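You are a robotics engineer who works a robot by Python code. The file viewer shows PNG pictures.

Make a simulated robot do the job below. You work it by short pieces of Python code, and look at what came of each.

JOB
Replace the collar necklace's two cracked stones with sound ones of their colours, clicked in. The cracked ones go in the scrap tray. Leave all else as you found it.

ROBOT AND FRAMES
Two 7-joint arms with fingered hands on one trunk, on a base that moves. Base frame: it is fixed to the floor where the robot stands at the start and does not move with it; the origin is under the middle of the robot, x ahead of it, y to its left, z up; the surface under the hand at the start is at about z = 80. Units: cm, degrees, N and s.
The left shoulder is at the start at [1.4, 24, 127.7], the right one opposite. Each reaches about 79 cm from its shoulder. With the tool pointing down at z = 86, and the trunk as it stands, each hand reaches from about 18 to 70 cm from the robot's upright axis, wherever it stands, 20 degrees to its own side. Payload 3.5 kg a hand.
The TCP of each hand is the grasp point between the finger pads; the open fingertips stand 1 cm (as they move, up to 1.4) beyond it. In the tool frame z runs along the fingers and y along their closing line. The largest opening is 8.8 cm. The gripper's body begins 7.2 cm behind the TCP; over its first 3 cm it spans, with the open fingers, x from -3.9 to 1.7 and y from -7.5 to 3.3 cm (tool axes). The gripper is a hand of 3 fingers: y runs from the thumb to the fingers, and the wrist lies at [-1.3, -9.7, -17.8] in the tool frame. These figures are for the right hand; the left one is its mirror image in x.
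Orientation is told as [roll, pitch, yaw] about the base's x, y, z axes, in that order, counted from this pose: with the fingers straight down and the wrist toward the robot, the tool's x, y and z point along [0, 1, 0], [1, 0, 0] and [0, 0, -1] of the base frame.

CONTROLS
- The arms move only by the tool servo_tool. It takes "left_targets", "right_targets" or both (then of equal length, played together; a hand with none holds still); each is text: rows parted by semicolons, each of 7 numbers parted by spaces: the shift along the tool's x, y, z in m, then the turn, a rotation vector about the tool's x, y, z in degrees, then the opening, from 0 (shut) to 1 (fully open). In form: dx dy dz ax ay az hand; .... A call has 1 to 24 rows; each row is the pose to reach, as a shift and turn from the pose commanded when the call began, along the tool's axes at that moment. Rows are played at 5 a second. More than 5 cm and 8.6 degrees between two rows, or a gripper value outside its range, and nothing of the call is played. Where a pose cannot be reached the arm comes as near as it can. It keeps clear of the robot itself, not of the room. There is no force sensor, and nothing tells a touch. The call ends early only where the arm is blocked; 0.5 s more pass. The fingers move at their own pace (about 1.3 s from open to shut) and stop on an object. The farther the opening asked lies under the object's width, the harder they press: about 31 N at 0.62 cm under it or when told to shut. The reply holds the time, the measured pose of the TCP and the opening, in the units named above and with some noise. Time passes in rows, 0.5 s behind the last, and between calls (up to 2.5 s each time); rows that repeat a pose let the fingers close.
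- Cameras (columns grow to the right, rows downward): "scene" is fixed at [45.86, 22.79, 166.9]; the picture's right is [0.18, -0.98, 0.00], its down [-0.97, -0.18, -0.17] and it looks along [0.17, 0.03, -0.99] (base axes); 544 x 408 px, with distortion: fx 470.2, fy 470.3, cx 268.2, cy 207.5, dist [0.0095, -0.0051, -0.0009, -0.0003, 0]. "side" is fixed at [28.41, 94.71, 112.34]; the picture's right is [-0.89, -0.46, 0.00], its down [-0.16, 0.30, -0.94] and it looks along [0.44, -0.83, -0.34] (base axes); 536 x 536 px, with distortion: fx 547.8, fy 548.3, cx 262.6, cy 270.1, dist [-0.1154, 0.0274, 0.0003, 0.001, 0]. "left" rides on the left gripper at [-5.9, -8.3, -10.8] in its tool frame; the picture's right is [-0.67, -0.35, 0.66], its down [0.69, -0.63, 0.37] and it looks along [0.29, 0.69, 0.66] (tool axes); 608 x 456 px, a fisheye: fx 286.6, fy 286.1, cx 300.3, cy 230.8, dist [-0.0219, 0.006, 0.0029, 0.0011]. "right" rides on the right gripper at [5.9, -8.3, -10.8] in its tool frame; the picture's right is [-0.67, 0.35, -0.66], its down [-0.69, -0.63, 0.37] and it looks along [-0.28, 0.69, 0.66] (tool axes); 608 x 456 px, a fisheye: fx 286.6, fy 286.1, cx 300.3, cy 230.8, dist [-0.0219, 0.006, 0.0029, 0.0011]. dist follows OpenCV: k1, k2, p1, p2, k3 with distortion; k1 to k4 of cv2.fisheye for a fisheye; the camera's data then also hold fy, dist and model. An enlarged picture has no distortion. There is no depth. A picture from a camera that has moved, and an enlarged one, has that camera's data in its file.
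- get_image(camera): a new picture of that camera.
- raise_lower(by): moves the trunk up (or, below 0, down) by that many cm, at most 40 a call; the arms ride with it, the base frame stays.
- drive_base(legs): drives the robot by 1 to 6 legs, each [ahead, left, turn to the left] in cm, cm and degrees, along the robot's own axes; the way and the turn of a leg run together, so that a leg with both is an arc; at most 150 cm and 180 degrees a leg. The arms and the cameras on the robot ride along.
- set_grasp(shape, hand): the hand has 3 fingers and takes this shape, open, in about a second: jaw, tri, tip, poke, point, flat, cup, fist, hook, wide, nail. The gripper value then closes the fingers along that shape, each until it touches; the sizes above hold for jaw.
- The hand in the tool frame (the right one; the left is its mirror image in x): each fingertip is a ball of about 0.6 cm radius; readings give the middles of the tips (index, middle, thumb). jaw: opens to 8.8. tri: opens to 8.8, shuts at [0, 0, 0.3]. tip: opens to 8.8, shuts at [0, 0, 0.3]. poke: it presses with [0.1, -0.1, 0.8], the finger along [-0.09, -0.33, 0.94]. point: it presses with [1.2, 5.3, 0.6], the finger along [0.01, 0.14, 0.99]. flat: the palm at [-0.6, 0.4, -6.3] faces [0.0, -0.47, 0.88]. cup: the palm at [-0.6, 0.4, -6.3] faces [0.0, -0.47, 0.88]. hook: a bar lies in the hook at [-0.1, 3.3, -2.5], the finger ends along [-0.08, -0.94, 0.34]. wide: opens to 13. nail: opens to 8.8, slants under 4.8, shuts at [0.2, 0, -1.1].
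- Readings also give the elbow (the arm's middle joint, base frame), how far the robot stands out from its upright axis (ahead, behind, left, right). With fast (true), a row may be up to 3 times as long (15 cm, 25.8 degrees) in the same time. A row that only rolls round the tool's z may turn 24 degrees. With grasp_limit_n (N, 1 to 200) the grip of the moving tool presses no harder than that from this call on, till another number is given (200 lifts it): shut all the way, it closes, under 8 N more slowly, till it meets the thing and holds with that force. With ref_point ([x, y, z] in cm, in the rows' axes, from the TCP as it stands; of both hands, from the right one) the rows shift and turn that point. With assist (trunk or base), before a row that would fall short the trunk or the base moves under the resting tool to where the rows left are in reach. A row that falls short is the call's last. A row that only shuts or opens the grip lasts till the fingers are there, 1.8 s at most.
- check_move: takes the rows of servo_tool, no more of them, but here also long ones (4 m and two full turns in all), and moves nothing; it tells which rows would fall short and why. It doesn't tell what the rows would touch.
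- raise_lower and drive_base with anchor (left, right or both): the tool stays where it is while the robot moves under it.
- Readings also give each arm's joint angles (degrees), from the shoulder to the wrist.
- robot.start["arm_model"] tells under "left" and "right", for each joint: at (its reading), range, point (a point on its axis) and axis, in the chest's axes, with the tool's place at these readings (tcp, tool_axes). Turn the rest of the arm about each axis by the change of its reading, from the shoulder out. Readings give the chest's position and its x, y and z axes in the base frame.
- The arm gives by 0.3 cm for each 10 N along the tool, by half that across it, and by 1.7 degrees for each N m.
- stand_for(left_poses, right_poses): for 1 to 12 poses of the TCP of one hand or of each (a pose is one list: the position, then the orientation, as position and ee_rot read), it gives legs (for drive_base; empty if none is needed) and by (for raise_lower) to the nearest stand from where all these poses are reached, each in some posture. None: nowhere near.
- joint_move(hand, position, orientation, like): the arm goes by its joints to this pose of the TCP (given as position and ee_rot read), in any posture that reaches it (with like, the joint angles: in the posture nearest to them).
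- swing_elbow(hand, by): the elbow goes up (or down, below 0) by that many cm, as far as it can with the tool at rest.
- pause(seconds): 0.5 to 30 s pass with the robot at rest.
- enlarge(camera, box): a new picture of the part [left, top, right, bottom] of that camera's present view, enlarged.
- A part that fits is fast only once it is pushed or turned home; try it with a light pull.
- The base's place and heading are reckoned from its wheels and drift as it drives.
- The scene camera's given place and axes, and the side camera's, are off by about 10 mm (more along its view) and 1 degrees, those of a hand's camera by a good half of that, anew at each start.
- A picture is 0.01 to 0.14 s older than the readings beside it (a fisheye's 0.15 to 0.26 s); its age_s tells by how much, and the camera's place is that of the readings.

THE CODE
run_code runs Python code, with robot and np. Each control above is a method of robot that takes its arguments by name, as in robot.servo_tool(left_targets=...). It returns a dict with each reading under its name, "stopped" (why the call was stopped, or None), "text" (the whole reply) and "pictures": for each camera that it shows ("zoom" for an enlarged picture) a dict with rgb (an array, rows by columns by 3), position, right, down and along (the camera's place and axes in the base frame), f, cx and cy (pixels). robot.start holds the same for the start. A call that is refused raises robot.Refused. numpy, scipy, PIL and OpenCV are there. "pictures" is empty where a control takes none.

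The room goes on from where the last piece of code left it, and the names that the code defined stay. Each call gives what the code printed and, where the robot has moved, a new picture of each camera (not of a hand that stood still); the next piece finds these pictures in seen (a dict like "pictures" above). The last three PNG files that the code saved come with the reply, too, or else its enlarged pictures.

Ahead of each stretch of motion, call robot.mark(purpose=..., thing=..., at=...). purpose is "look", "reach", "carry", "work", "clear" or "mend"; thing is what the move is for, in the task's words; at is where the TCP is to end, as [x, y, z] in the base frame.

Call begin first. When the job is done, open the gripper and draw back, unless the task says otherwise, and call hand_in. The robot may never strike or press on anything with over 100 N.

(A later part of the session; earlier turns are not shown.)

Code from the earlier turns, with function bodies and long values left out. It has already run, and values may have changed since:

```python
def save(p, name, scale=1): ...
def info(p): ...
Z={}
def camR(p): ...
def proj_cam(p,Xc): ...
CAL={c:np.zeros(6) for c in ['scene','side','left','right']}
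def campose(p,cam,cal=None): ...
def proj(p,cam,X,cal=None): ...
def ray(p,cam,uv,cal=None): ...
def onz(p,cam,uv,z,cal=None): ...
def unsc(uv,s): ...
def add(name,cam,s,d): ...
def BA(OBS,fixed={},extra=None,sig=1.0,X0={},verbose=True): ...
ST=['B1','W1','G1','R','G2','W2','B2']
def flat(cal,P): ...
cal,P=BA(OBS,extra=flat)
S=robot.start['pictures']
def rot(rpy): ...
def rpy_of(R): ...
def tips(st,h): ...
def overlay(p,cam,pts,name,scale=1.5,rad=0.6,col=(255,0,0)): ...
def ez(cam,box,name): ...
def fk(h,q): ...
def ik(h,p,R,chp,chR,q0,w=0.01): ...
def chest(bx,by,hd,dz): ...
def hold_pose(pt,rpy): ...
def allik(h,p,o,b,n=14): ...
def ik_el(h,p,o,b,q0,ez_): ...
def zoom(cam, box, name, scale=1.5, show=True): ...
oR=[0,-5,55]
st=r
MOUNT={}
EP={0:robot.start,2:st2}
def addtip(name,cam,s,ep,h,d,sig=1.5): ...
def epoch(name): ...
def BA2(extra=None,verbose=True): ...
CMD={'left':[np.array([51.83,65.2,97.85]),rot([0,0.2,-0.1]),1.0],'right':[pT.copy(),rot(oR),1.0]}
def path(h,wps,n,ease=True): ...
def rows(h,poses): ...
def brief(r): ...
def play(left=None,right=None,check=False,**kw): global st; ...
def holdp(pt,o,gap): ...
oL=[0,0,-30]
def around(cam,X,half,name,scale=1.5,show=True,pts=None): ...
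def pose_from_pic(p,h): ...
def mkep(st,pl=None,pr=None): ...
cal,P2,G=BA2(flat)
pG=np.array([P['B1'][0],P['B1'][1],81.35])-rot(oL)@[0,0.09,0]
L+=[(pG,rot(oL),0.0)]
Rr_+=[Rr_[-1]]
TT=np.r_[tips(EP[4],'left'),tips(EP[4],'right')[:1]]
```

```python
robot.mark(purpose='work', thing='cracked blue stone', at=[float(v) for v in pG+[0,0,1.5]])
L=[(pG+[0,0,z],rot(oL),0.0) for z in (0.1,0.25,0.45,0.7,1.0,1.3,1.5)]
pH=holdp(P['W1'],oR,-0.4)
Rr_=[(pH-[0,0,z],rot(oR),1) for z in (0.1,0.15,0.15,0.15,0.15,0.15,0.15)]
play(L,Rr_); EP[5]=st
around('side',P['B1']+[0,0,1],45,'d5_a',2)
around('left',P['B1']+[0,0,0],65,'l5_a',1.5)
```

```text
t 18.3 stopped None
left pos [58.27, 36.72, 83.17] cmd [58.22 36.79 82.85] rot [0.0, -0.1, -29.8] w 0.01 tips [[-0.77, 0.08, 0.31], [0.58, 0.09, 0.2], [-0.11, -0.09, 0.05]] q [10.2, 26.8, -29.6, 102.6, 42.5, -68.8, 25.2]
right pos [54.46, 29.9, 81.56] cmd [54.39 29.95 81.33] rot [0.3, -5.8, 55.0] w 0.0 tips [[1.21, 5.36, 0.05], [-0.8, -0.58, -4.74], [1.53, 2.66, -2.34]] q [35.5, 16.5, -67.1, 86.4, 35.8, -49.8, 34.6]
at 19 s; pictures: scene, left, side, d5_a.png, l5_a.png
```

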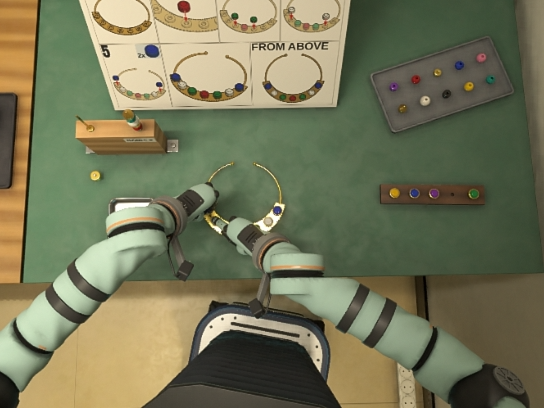

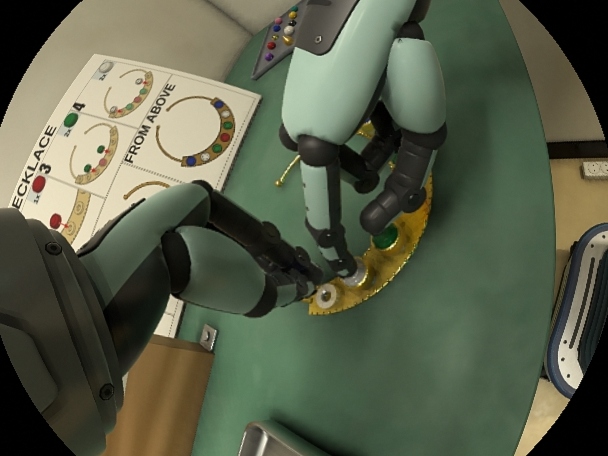

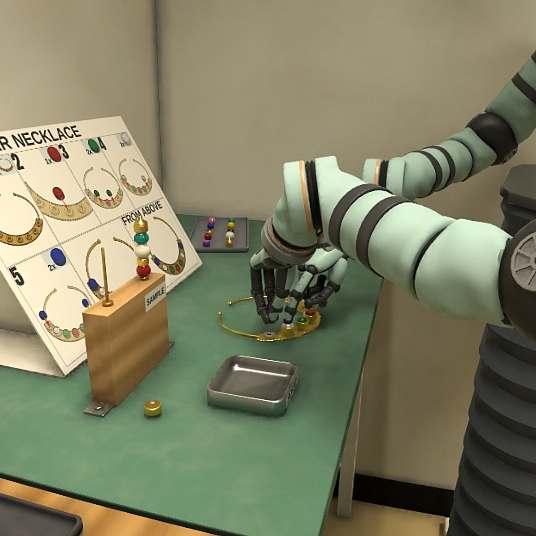

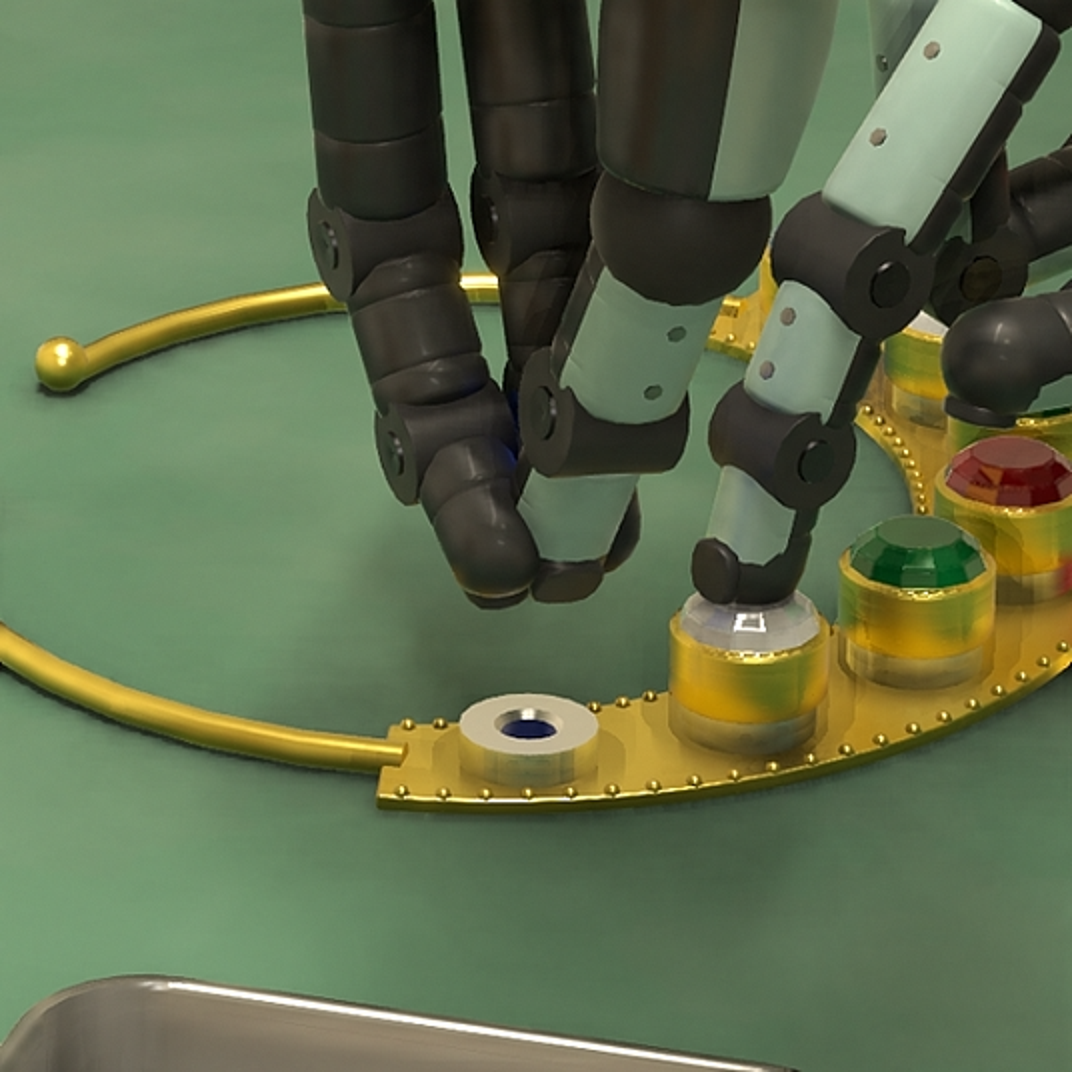

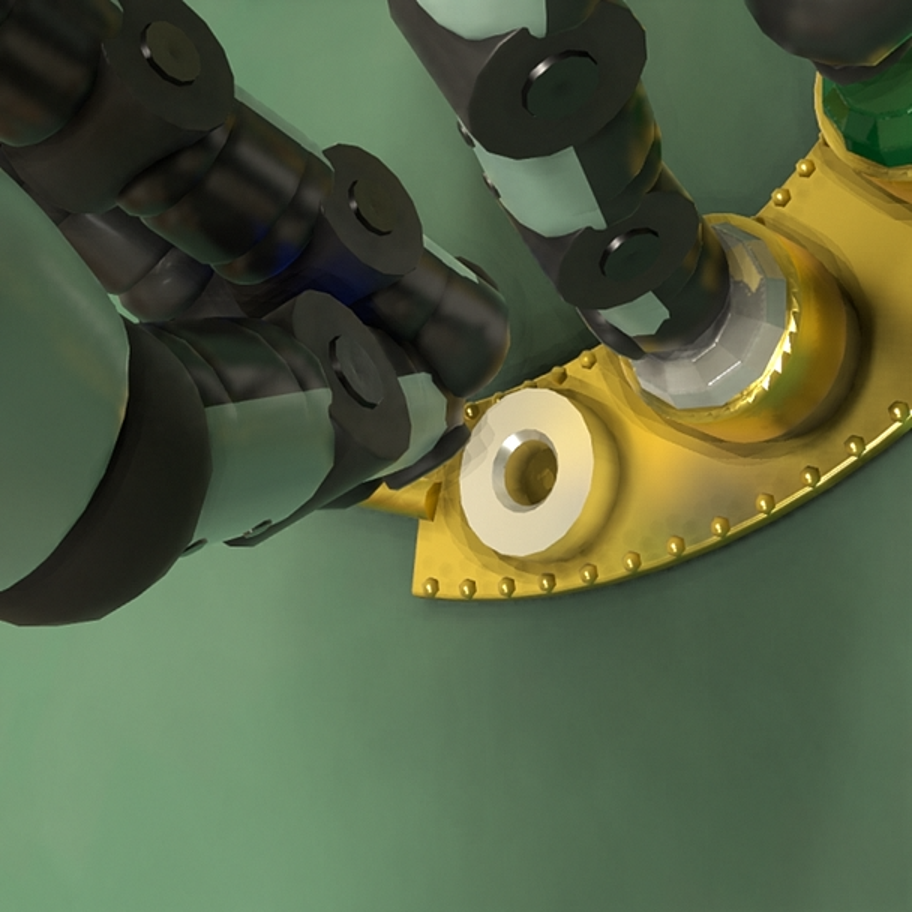

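```python
zoom('scene',[60,130,170,212],'s5_f',2)
zoom('side',[110,350,200,440],'d5_f',2)
zoom('scene',[200,190,290,258],'s5_n',2)
```

```text
at 19 s; pictures: s5_f.png, d5_f.png, s5_n.png
```

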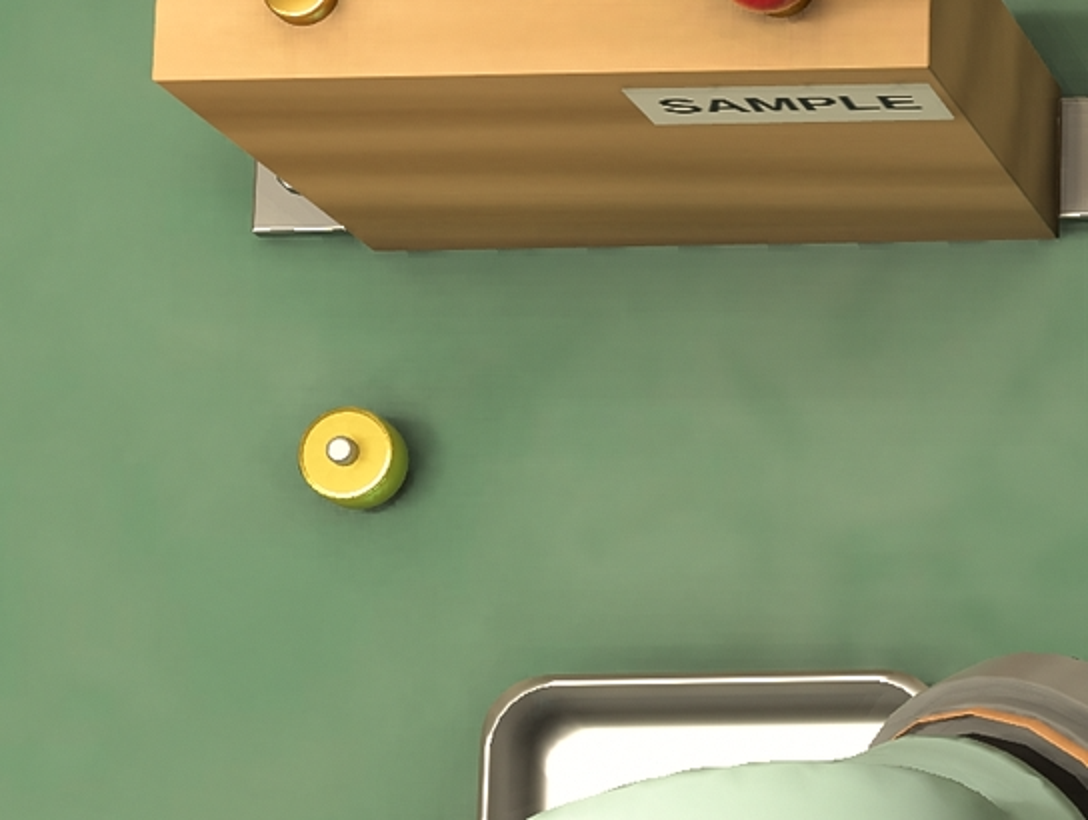

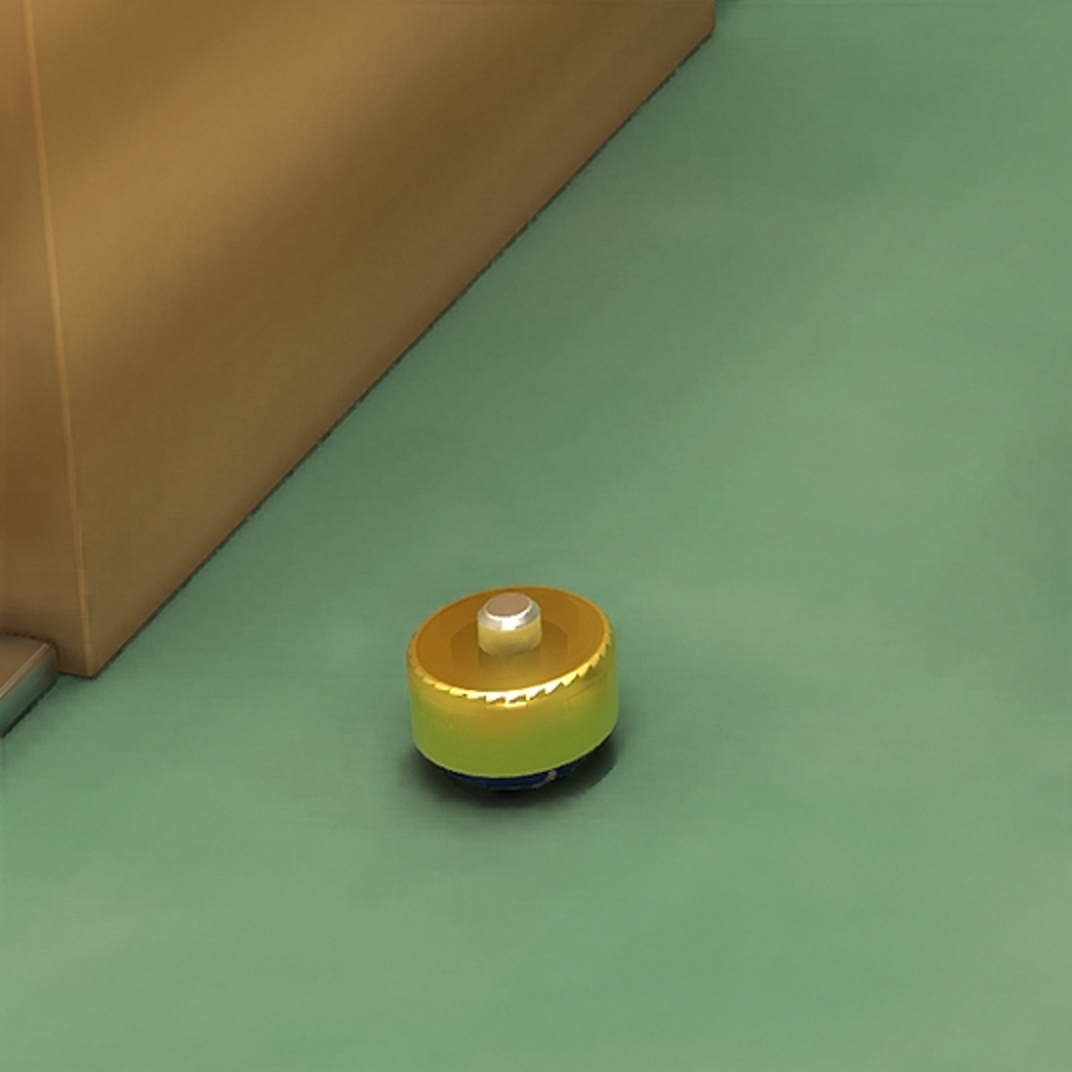

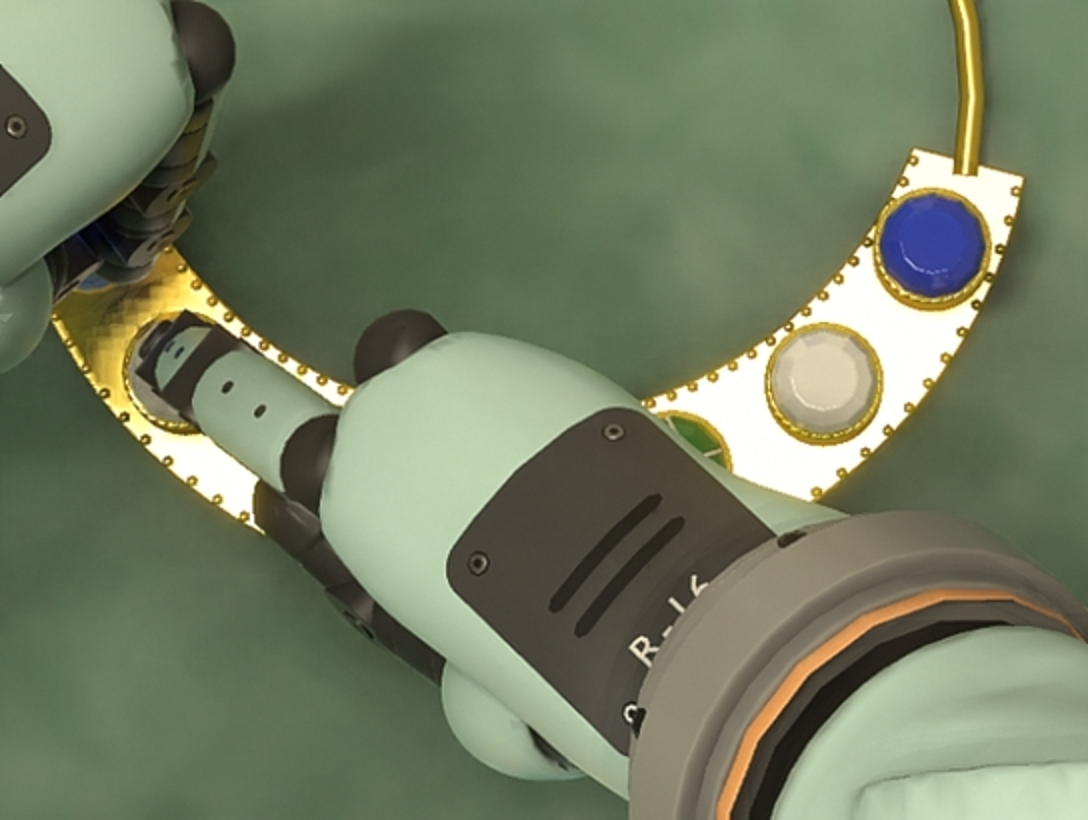

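```python
def tri(*obs):
    A=np.zeros((3,3)); b=np.zeros(3); rs=[]
    for nm,cam,s,uv in obs:
        C,d=ray(Z[nm],cam,unsc(uv,s)); M=np.eye(3)-np.outer(d,d); A+=M; b+=M@C; rs.append((C,M))
    X=np.linalg.solve(A,b); return X,[round(float(np.linalg.norm(M@(X-C))),3) for C,M in rs]
F,e=tri(('s5_f','scene',2,(339,449)),('d5_f','side',2,(508,604))); print('peg',F,e)
print('block corner',tri(('s5_f','scene',2,(374,250)),('d5_f','side',2,(92,677))))
print('block corner2',tri(('s5_f','scene',2,(1057,238)),('d5_f','side',2,(715,33))))
print('block top',onz(Z['s5_f'],'scene',unsc((153,81),2),90),onz(Z['s5_f'],'scene',unsc((930,68),2),90))
for uv in [(108,198),(157,198),(108,245),(157,245),(132.5,221)]: print('tray',onz(S['scene'],'scene',uv,82.2))
print('tray rim z',[onz(S['side'],'side',(236,356),z) for z in (82,82.5)])
print('B2',onz(Z['s5_n'],'scene',unsc((934,243),2),81.8),'W2',onz(Z['s5_n'],'scene',unsc((824,377),2),81.8))
print('socket B1',tri(('d5_a','side',2,(528,724)),('l5_a','left',1.5,(527,470))))
for k in range(3,6): print(k,EP[k]['left_position'],EP[k]['chest position'],EP[k]['chest axes'])
```

```text
peg [60.8  58.42 81.56] [0.02, 0.02]
block corner (array([64.94, 59.32, 80.05]), [0.012, 0.012])
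block corner2 (array([67.51, 46.63, 79.96]), [0.027, 0.027])
block top [64.95 59.54 90.  ] [67.54 46.69 90.  ]
tray [56.96 54.69 82.2 ]
tray [58.55 46.01 82.2 ]
tray [48.69 52.67 82.2 ]
tray [50.25 44.14 82.2 ]
tray [53.67 49.39 82.2 ]
tray rim z [array([57.78, 46.57, 82.  ]), array([57.32, 47.37, 82.5 ])]
B2 [60.35 24.23 81.8 ] W2 [58.05 25.49 81.8 ]
socket B1 (array([58.3 , 36.88, 80.57]), [0.012, 0.012])
3 [58.25 36.75 83.82] [14.94, 22.11, 127.68] [[0.9995, -0.0028, -0.0312], [0.0028, 1.0, -0.0006], [0.0312, 0.0005, 0.9995]]
4 [58.18 36.73 81.66] [14.89, 22.08, 127.68] [[0.9995, -0.0028, -0.0308], [0.0028, 1.0, -0.0004], [0.0308, 0.0003, 0.9995]]
5 [58.27, 36.72, 83.17] [14.89, 22.1, 127.68] [[0.9995, -0.0028, -0.0308], [0.0028, 1.0, -0.0006], [0.0308, 0.0005, 0.9995]]
at 19 s; pictures: none, as the robot has not moved
```

```python
CMD['left'][0]=CMD['left'][0]+[0,-0.07,0.28]
oF=[0,0,-65]
pF=np.array([F[0],F[1],81.7])-rot(oF)@[0,0.1,0]
L=path('left',[([57.8,38.5,86.5],[0,0,-33],0.1),([58,50,87],[0,0,-55],0.36),(pF+[-0.3,-0.4,2.6],oF,0.36),(pF,oF,0.36)],17)
oR2=[0,-5,85]
W2=np.array([58.05,25.49,81.8])
Rr_=path('right',[(holdp(P['W1'],oR,1.2),oR,1),(holdp([56.5,30,81.8],[0,-5,70],2.6),[0,-5,70],1),(holdp(W2,oR2,1.2),oR2,1)],17)
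r=play(L,Rr_,check=True)
if 'every row is in reach' in r['text']:
    robot.mark(purpose='mend', thing='cracked blue stone', at=[float(v) for v in pF])
    play(L,Rr_)
    p=around('left',F-[0,0,0.5],65,'l6_a',1.5,show=False)
    EP[6]=mkep(st,Z['l6_a'],robot.get_image(camera='right')['pictures']['right']); print(EP[6]['left_position'],EP[6]['left_ee_rot'])
    TT=np.r_[tips(EP[6],'left'),[F]]; overlay(p,'left',TT,'l6_a.png',1.5,rad=0.55)
    around('side',F,45,'d6_a',2,pts=TT)
    zoom('scene',[198,185,289,253],'s6_n',2)
```

```text
every row is in reach
left fingertips at the last pose, as now bent (base frame): [[60.4, 58.1, 81.3], [61.5, 58.9, 81.4], [60.8, 58.5, 81.5]]
right fingertips at the last pose, as now bent (base frame): [[57.9, 25.6, 83.6], [59.4, 19.1, 87.8], [57.4, 22.7, 85.6]]
t 22.3 stopped None
left pos [60.63, 58.46, 81.72] cmd [60.76 58.51 81.7 ] rot [-0.2, -0.3, -65.0] w 3.16 tips [[-0.78, 2.25, 0.27], [0.7, 2.24, 0.31], [0.0, -2.15, 0.18]] q [19.2, 46.8, -21.1, 67.2, 109.6, -73.8, -55.7]
right pos [58.72, 20.19, 83.1] cmd [58.68 20.22 83.11] rot [0.3, -4.8, 85.0] w 0.0 tips [[1.21, 5.36, 0.05], [-0.8, -0.58, -4.74], [1.53, 2.66, -2.34]] q [52.5, 32.8, -78.3, 78.8, 103.6, -38.1, -37.3]
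[60.72 58.49 81.72] [ -0.05  -0.12 -65.07]
at 22 s; pictures: scene, right, left, side, l6_a.png, d6_a.png, s6_n.png
```

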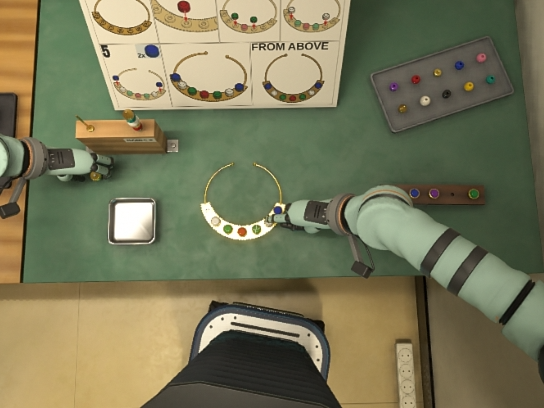

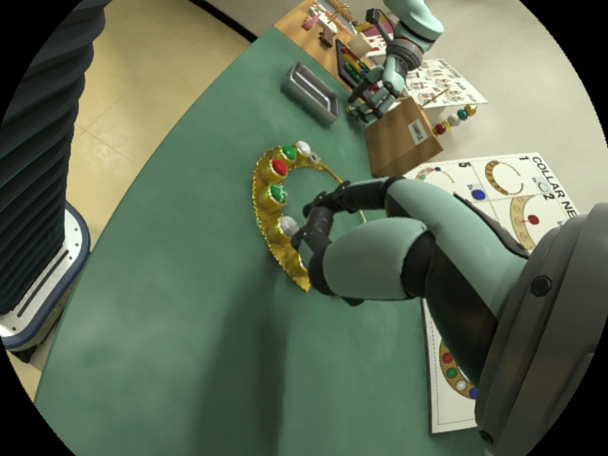

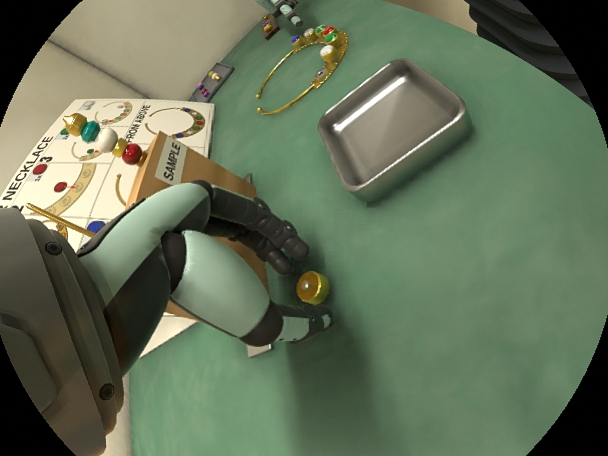

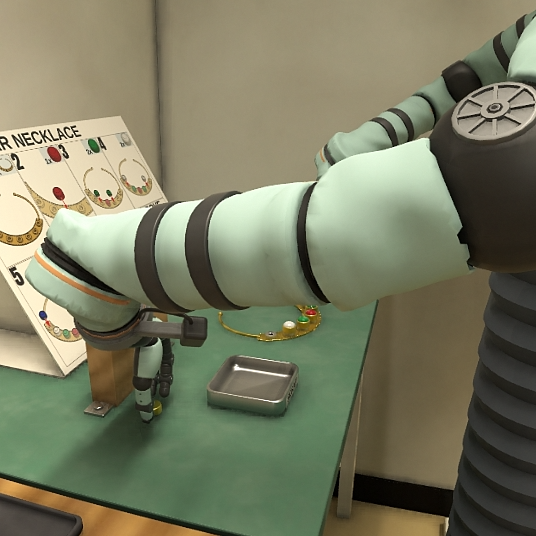

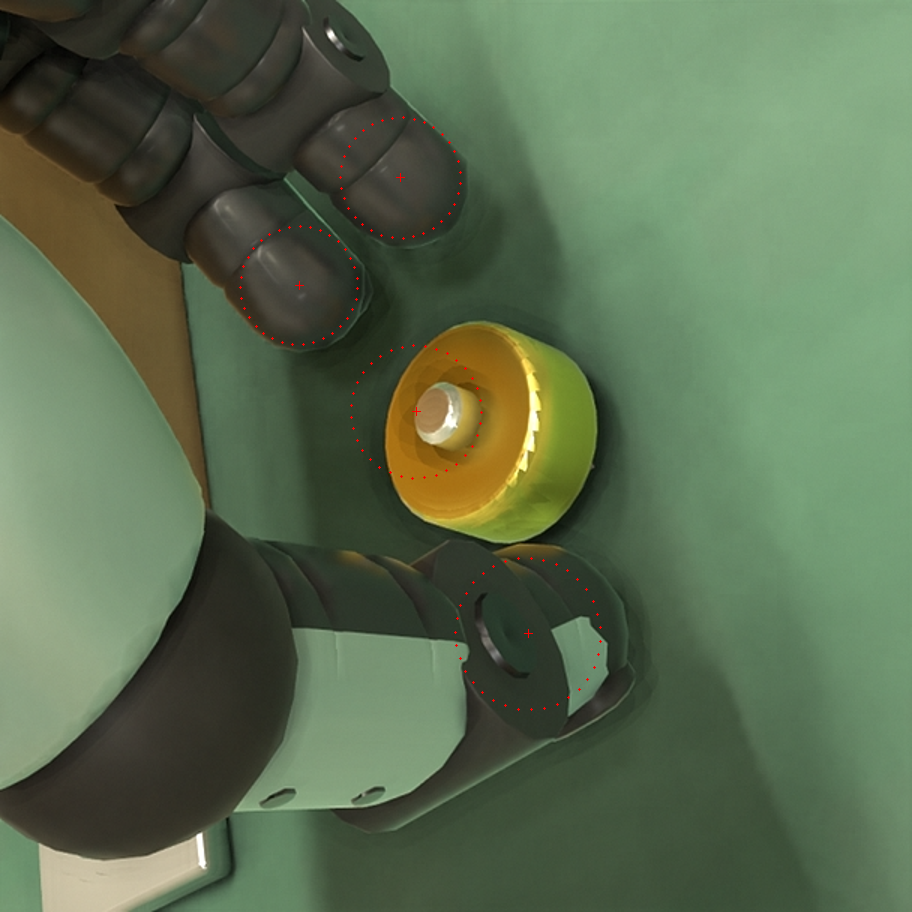

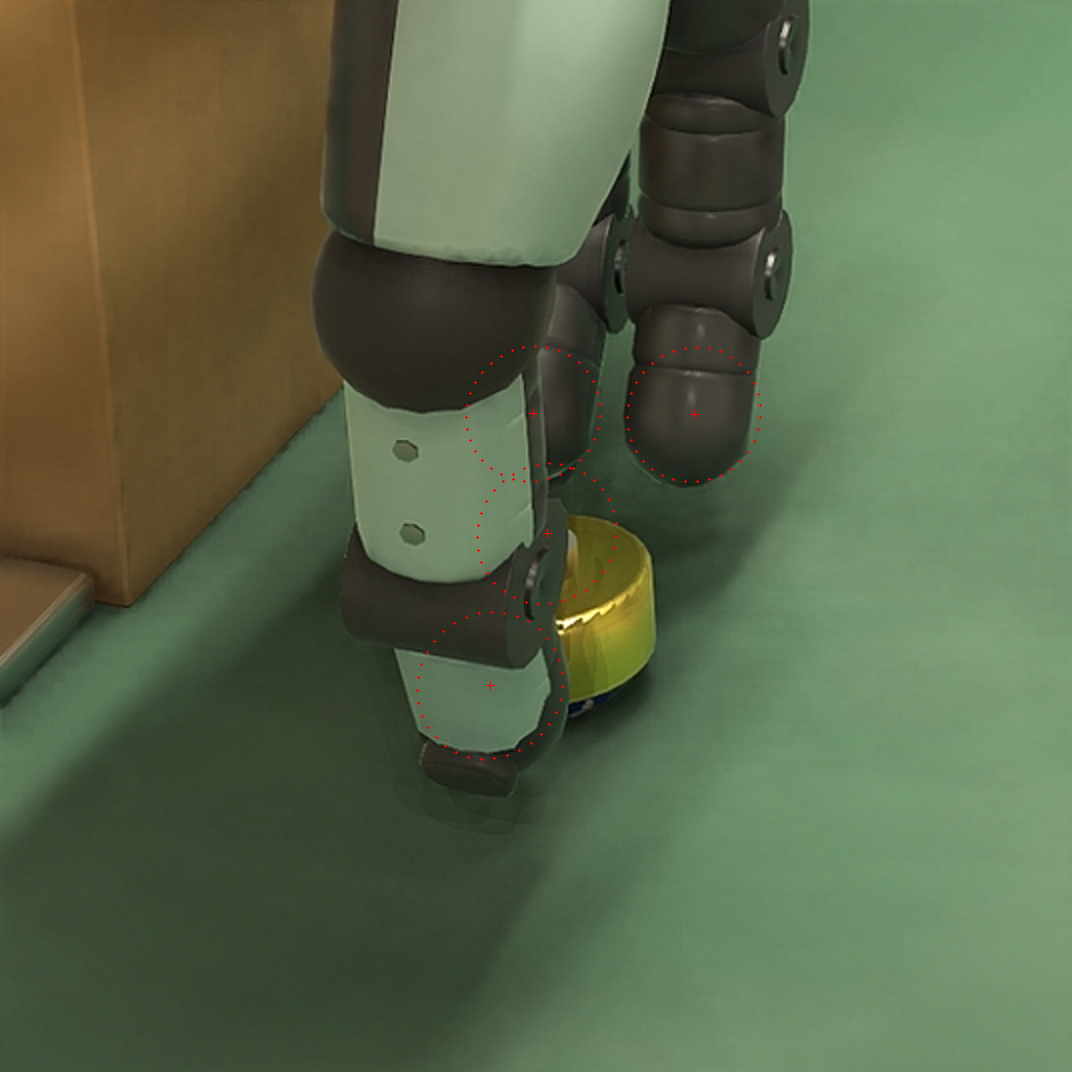

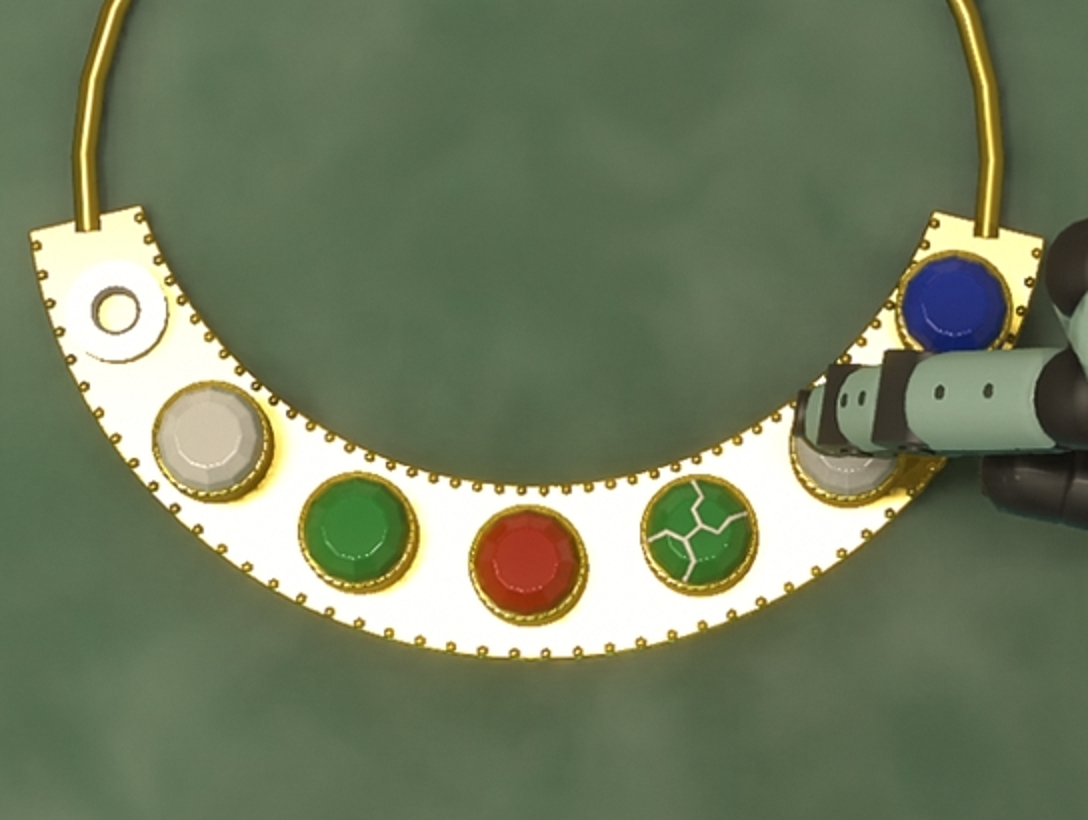

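```python
pF2=pF+[0,0,-0.65]+rot(oF)@[-0.04,0,0]
robot.mark(purpose='mend', thing='cracked blue stone', at=[float(v) for v in pF2])
L=path('left',[(pF2,oF,0.36)],3)+[(pF2,rot(oF),0.0)]
play(L,grasp_limit_n=6)
p=around('left',F-[0,0,0.5],65,'l7_a',1.5,show=False)
EP[7]=mkep(st,Z['l7_a']); print(EP[7]['left_position'],EP[7]['left_ee_rot'])
TT=tips(EP[7],'left'); overlay(p,'left',TT,'l7_a.png',1.5,rad=0.55)
around('side',F,45,'d7_a',2,pts=TT)
```

```text
t 24.7 stopped None
left pos [60.72, 58.44, 81.01] cmd [60.72 58.49 81.05] rot [-0.2, -0.2, -65.0] w 1.13 tips [[-0.77, 1.1, 0.3], [0.74, 1.02, 0.46], [-0.05, -1.35, 0.34]] q [19.5, 46.0, -21.2, 65.7, 109.3, -73.5, -56.9]
right pos [58.71, 20.19, 83.09] cmd [58.68 20.22 83.11] rot [0.2, -4.8, 85.0] w 0.0 tips [[1.21, 5.36, 0.05], [-0.8, -0.58, -4.74], [1.53, 2.66, -2.34]] q [52.5, 32.8, -78.3, 78.8, 103.4, -38.0, -37.2]
[60.81 58.58 81.12] [ -0.01  -0.01 -65.1 ]
at 25 s; pictures: scene, left, side, l7_a.png, d7_a.png
```

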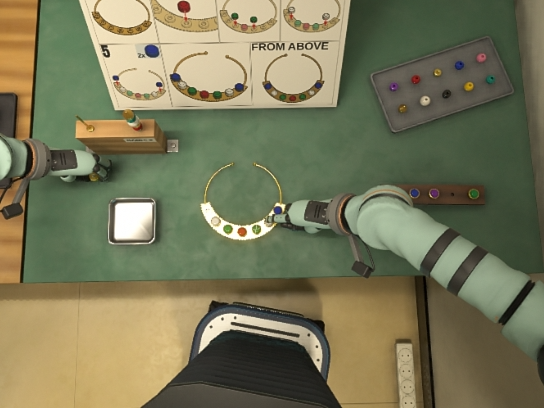

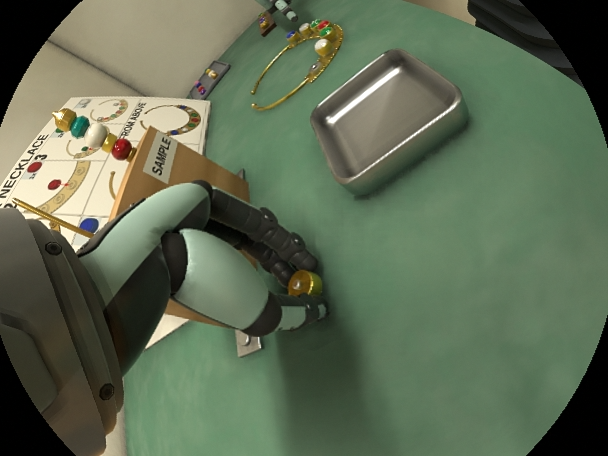

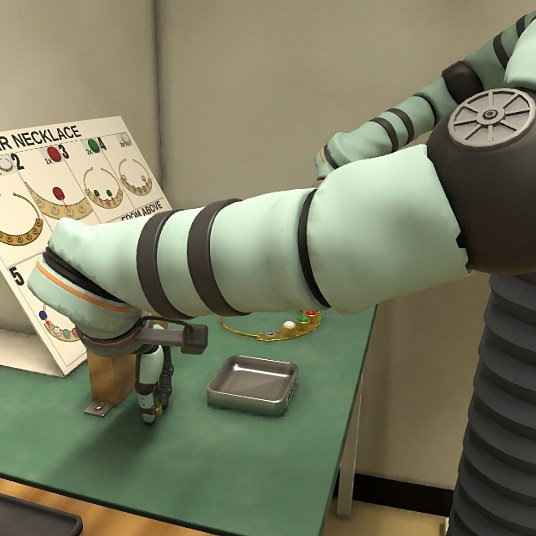

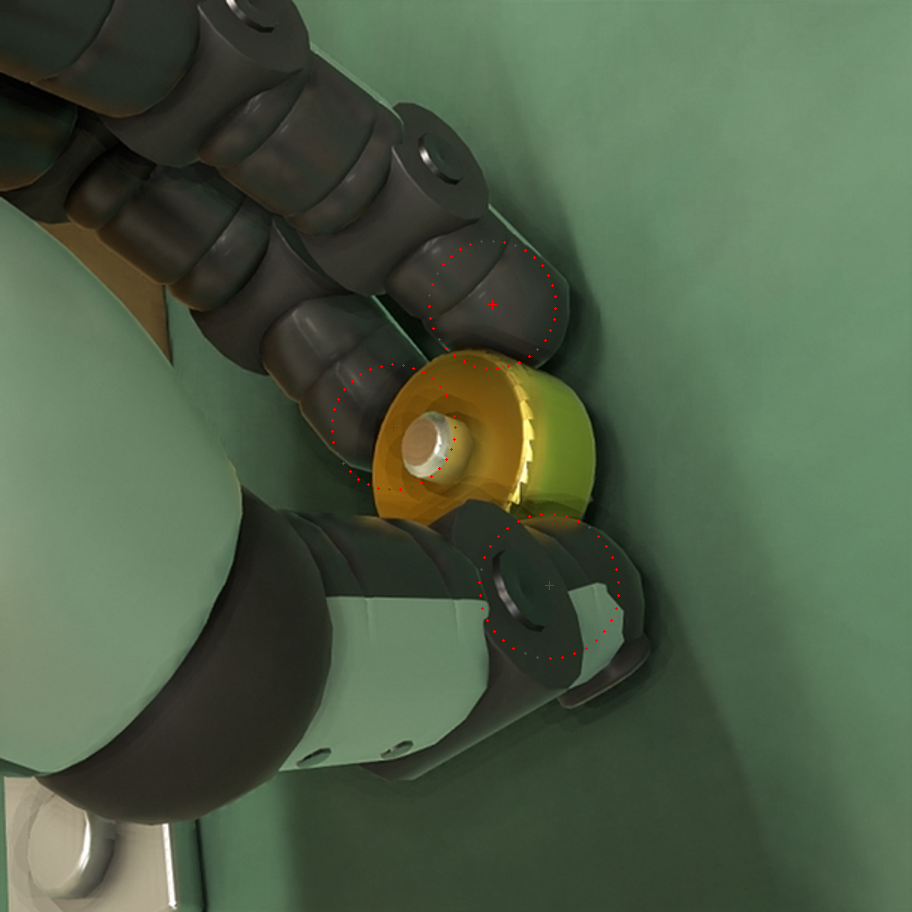

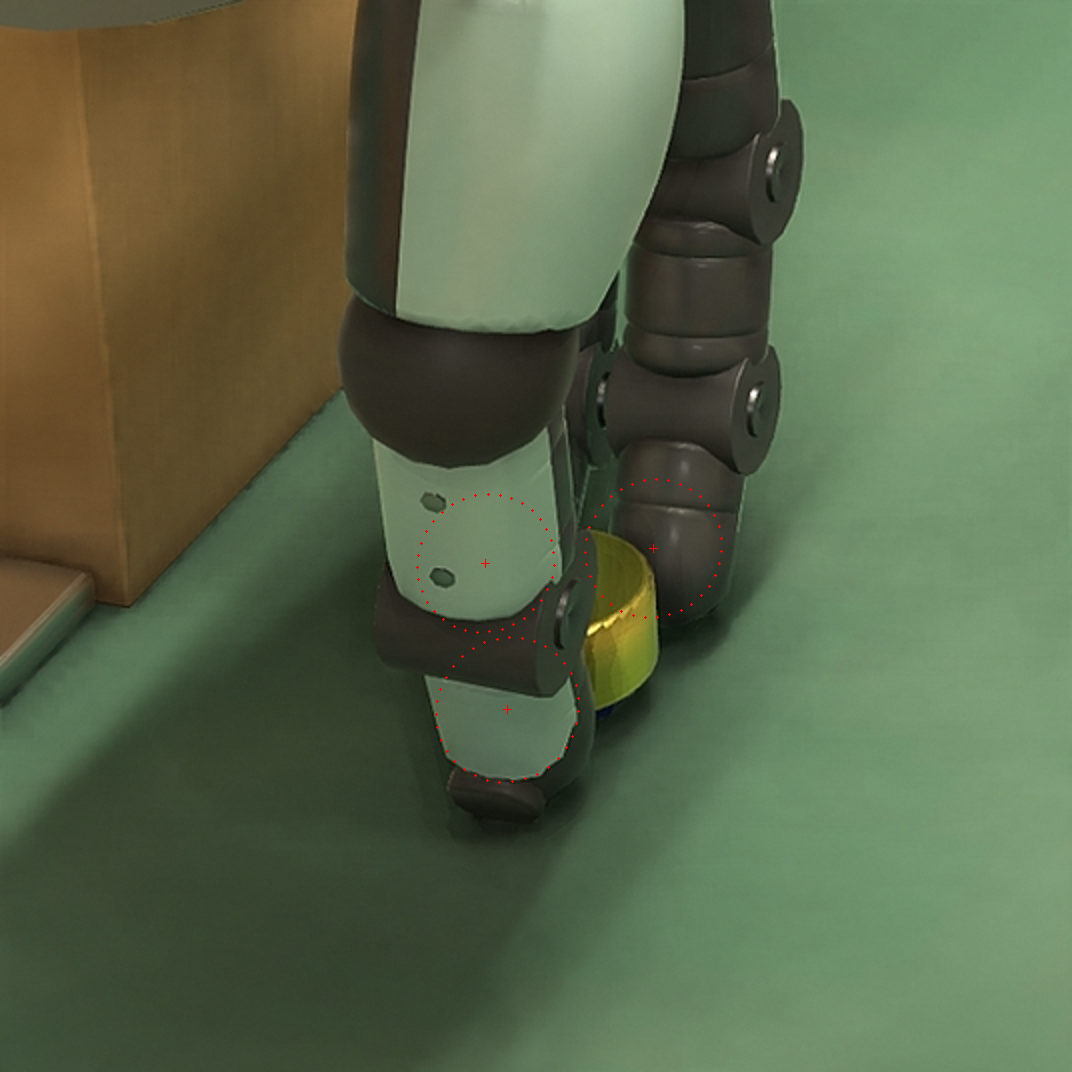

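```python
oT=[0,0,-15]
pT1=np.array([53.4,50.9,81.45])
robot.mark(purpose='carry', thing='cracked blue stone to the scrap tray', at=[float(v) for v in pT1])
L=path('left',[(pF2+[-0.3,-0.1,2.2],oF,0),([56.5,54.5,85.3],[0,0,-42],0),(pT1+[0.1,0.1,2.0],[0,0,-18],0),(pT1,oT,0)],15)
play(L)
around('left',pT1,110,'l8_a',1.2)
```

```text
t 28.0 stopped None
left pos [53.39, 50.74, 81.3] cmd [53.4  50.9  81.45] rot [0.1, 0.0, -15.2] w 1.13 tips [[-0.68, 1.07, 0.32], [0.71, 1.02, 0.3], [-0.05, -1.35, 0.34]] q [-6.5, 37.4, -16.6, 108.1, 43.0, -59.1, 24.8]
right pos [58.71, 20.17, 83.11] cmd [58.68 20.22 83.11] rot [0.2, -4.8, 85.0] w 0.0 tips [[1.21, 5.36, 0.05], [-0.8, -0.58, -4.74], [1.53, 2.66, -2.34]] q [52.4, 32.7, -78.2, 78.5, 103.6, -38.1, -37.4]
at 28 s; pictures: scene, left, side, l8_a.png
```

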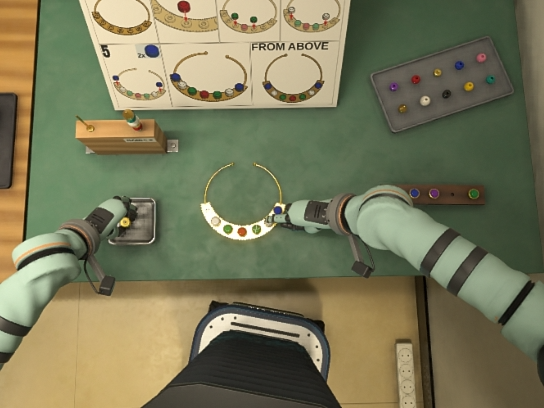

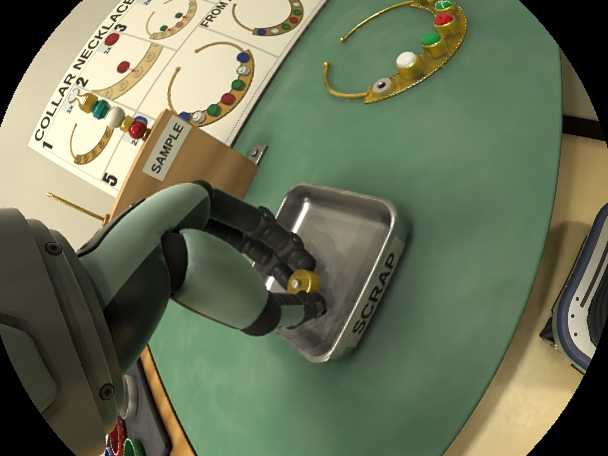

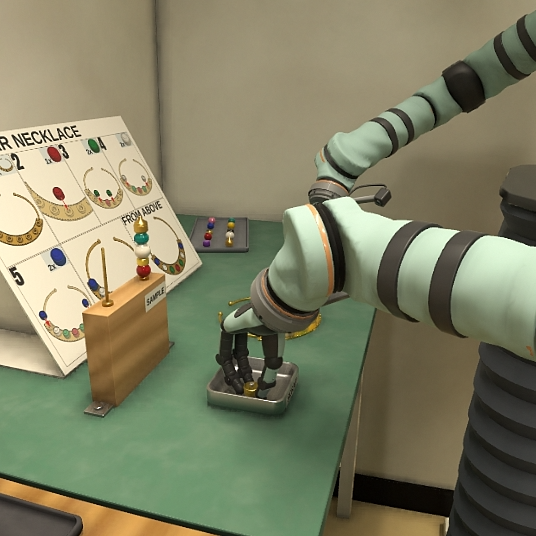

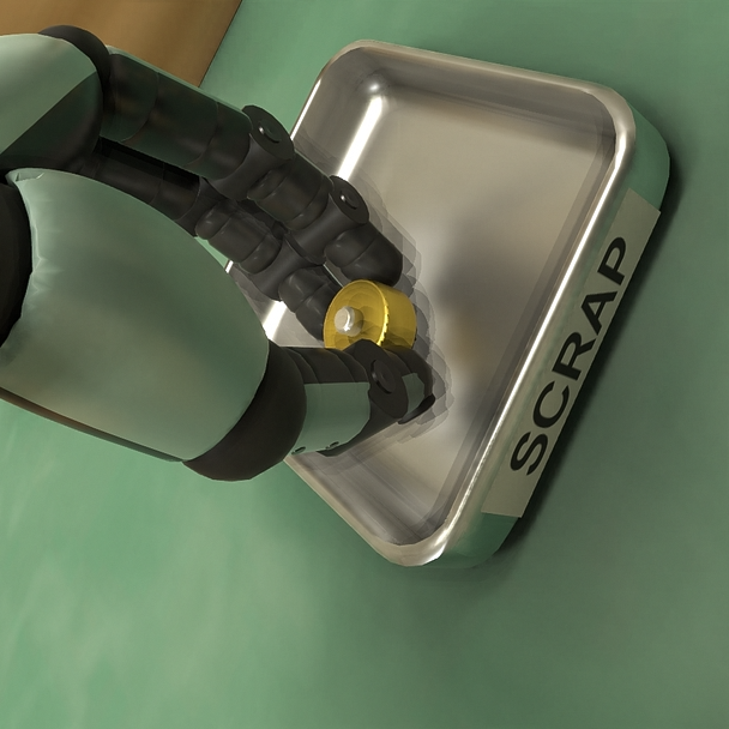

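```python
N6={k:onz(Z['s6_n'],'scene',unsc(uv,2),81.81) for k,uv in dict(W1=(208,433),G1=(356,526),R=(526,559),G2=(695,529),B2=(956,303)).items()}
N0={k:onz(Z['s0_neck'],'scene',unsc(uv,2),81.81) for k,uv in dict(W1=(208,546),G1=(354,644),R=(524,680),G2=(697,654),B2=(961,440)).items()}
def rigid2(A,B):
    A=np.array(A)[:,:2]; B=np.array(B)[:,:2]; a=A-A.mean(0); b=B-B.mean(0)
    th=np.arctan2((a[:,0]*b[:,1]-a[:,1]*b[:,0]).sum(),(a*b).sum()); R=np.array([[np.cos(th),-np.sin(th)],[np.sin(th),np.cos(th)]])
    t=B.mean(0)-R@A.mean(0); print('turn',np.degrees(th),'res',np.abs(A@R.T+t-B).max())
    return lambda X: np.r_[R@np.array(X)[:2]+t,X[2]]
T6=rigid2([N0[k] for k in N6],[N6[k] for k in N6])
Q={k:T6(P[k]) for k in ST}; print(Q)
oG=[0,0,24]
pG=np.array([Q['G2'][0],Q['G2'][1],82.3])-rot(oG)@[0,0.0,0]
L0=[(pT1,rot(oT),0.3)]
sv=list(CMD['left']); CMD['left'][2]=0.3
L=path('left',[(pT1+[0,-0.2,3.2],oT,0.32),([54.5,40,87],[0,0,6],0.34),(pG+[-0.2,0.8,2.5],oG,0.34),(pG,oG,0.34)],17)
CMD['left']=sv
r=play(L0+L,check=True)
if 'every row is in reach' in r['text']:
    robot.mark(purpose='clear', thing='cracked blue stone', at=[float(v) for v in pT1])
    play(L0)
    robot.mark(purpose='reach', thing='cracked green stone', at=[float(v) for v in pG])
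    Rr_=path('right',[(holdp(Q['W2'],oR2,0.5),oR2,1)],17)
    play(L,Rr_)
    p=around('left',Q['G2'],65,'l9_a',1.5,show=False); p2=around('right',Q['G2'],65,'r9_a',1.5,show=False)
    EP[9]=mkep(st,p,p2); print(EP[9]['left_position'],EP[9]['left_ee_rot'],EP[9]['right_position'])
    TT=np.r_[tips(EP[9],'left'),tips(EP[9],'right')[:1],[Q['G2'],Q['W2'],Q['R']]]; overlay(p,'left',TT,'l9_a.png',1.5,rad=0.55); overlay(p2,'right',TT,'r9_a.png',1.5,rad=0.55)
    around('side',Q['G2'],45,'d9_a',2,pts=TT)
```

```text
turn 1.716130868594328 res 0.042681918110801575
{'B1': array([58.13, 36.8 , 81.82]), 'W1': array([56.37, 34.84, 81.78]), 'G1': array([55.41, 32.4 , 81.8 ]), 'R': array([55.39, 29.79, 81.8 ]), 'G2': array([56.31, 27.34, 81.81]), 'W2': array([58.04, 25.37, 81.81]), 'B2': array([60.36, 24.18, 81.79])}
every row is in reach
left fingertips at the last pose, as now bent (base frame): [[57.4, 27.1, 82.0], [56.8, 28.5, 81.9], [54.9, 26.8, 81.9]]
t 29.5 stopped None
left pos [53.37, 50.76, 81.26] cmd [53.4  50.9  81.45] rot [0.1, 0.0, -15.3] w 3.12 tips [[-0.72, 1.78, 0.23], [0.71, 2.22, 0.31], [0.01, -2.22, 0.18]] q [-6.5, 37.4, -16.7, 108.0, 43.0, -59.1, 24.7]
right pos [58.7, 20.17, 83.1] cmd [58.68 20.22 83.11] rot [0.2, -4.8, 85.0] w 0.0 tips [[1.21, 5.36, 0.05], [-0.8, -0.58, -4.74], [1.53, 2.66, -2.34]] q [52.4, 32.7, -78.2, 78.5, 103.6, -38.1, -37.4]
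t 34.1 stopped None
left pos [56.27, 27.33, 82.2] cmd [56.31 27.34 82.3 ] rot [-0.2, 0.0, 23.9] w 3.12 tips [[-0.73, 2.1, 0.26], [0.81, 2.04, 0.28], [-0.02, -2.06, 0.24]] q [11.8, 1.6, -40.7, 93.5, 5.5, -102.9, 99.7]
right pos [58.69, 20.12, 82.43] cmd [58.67 20.09 82.41] rot [0.2, -4.8, 85.0] w 0.0 tips [[1.21, 5.36, 0.05], [-0.8, -0.58, -4.74], [1.53, 2.66, -2.34]] q [51.6, 32.2, -78.0, 77.5, 103.9, -38.0, -38.8]
[56.28 27.42 82.21] [-0.09  0.07 23.87] [58.67 20.   82.32]
at 34 s; pictures: scene, right, left, side, l9_a.png, r9_a.png, d9_a.png
```

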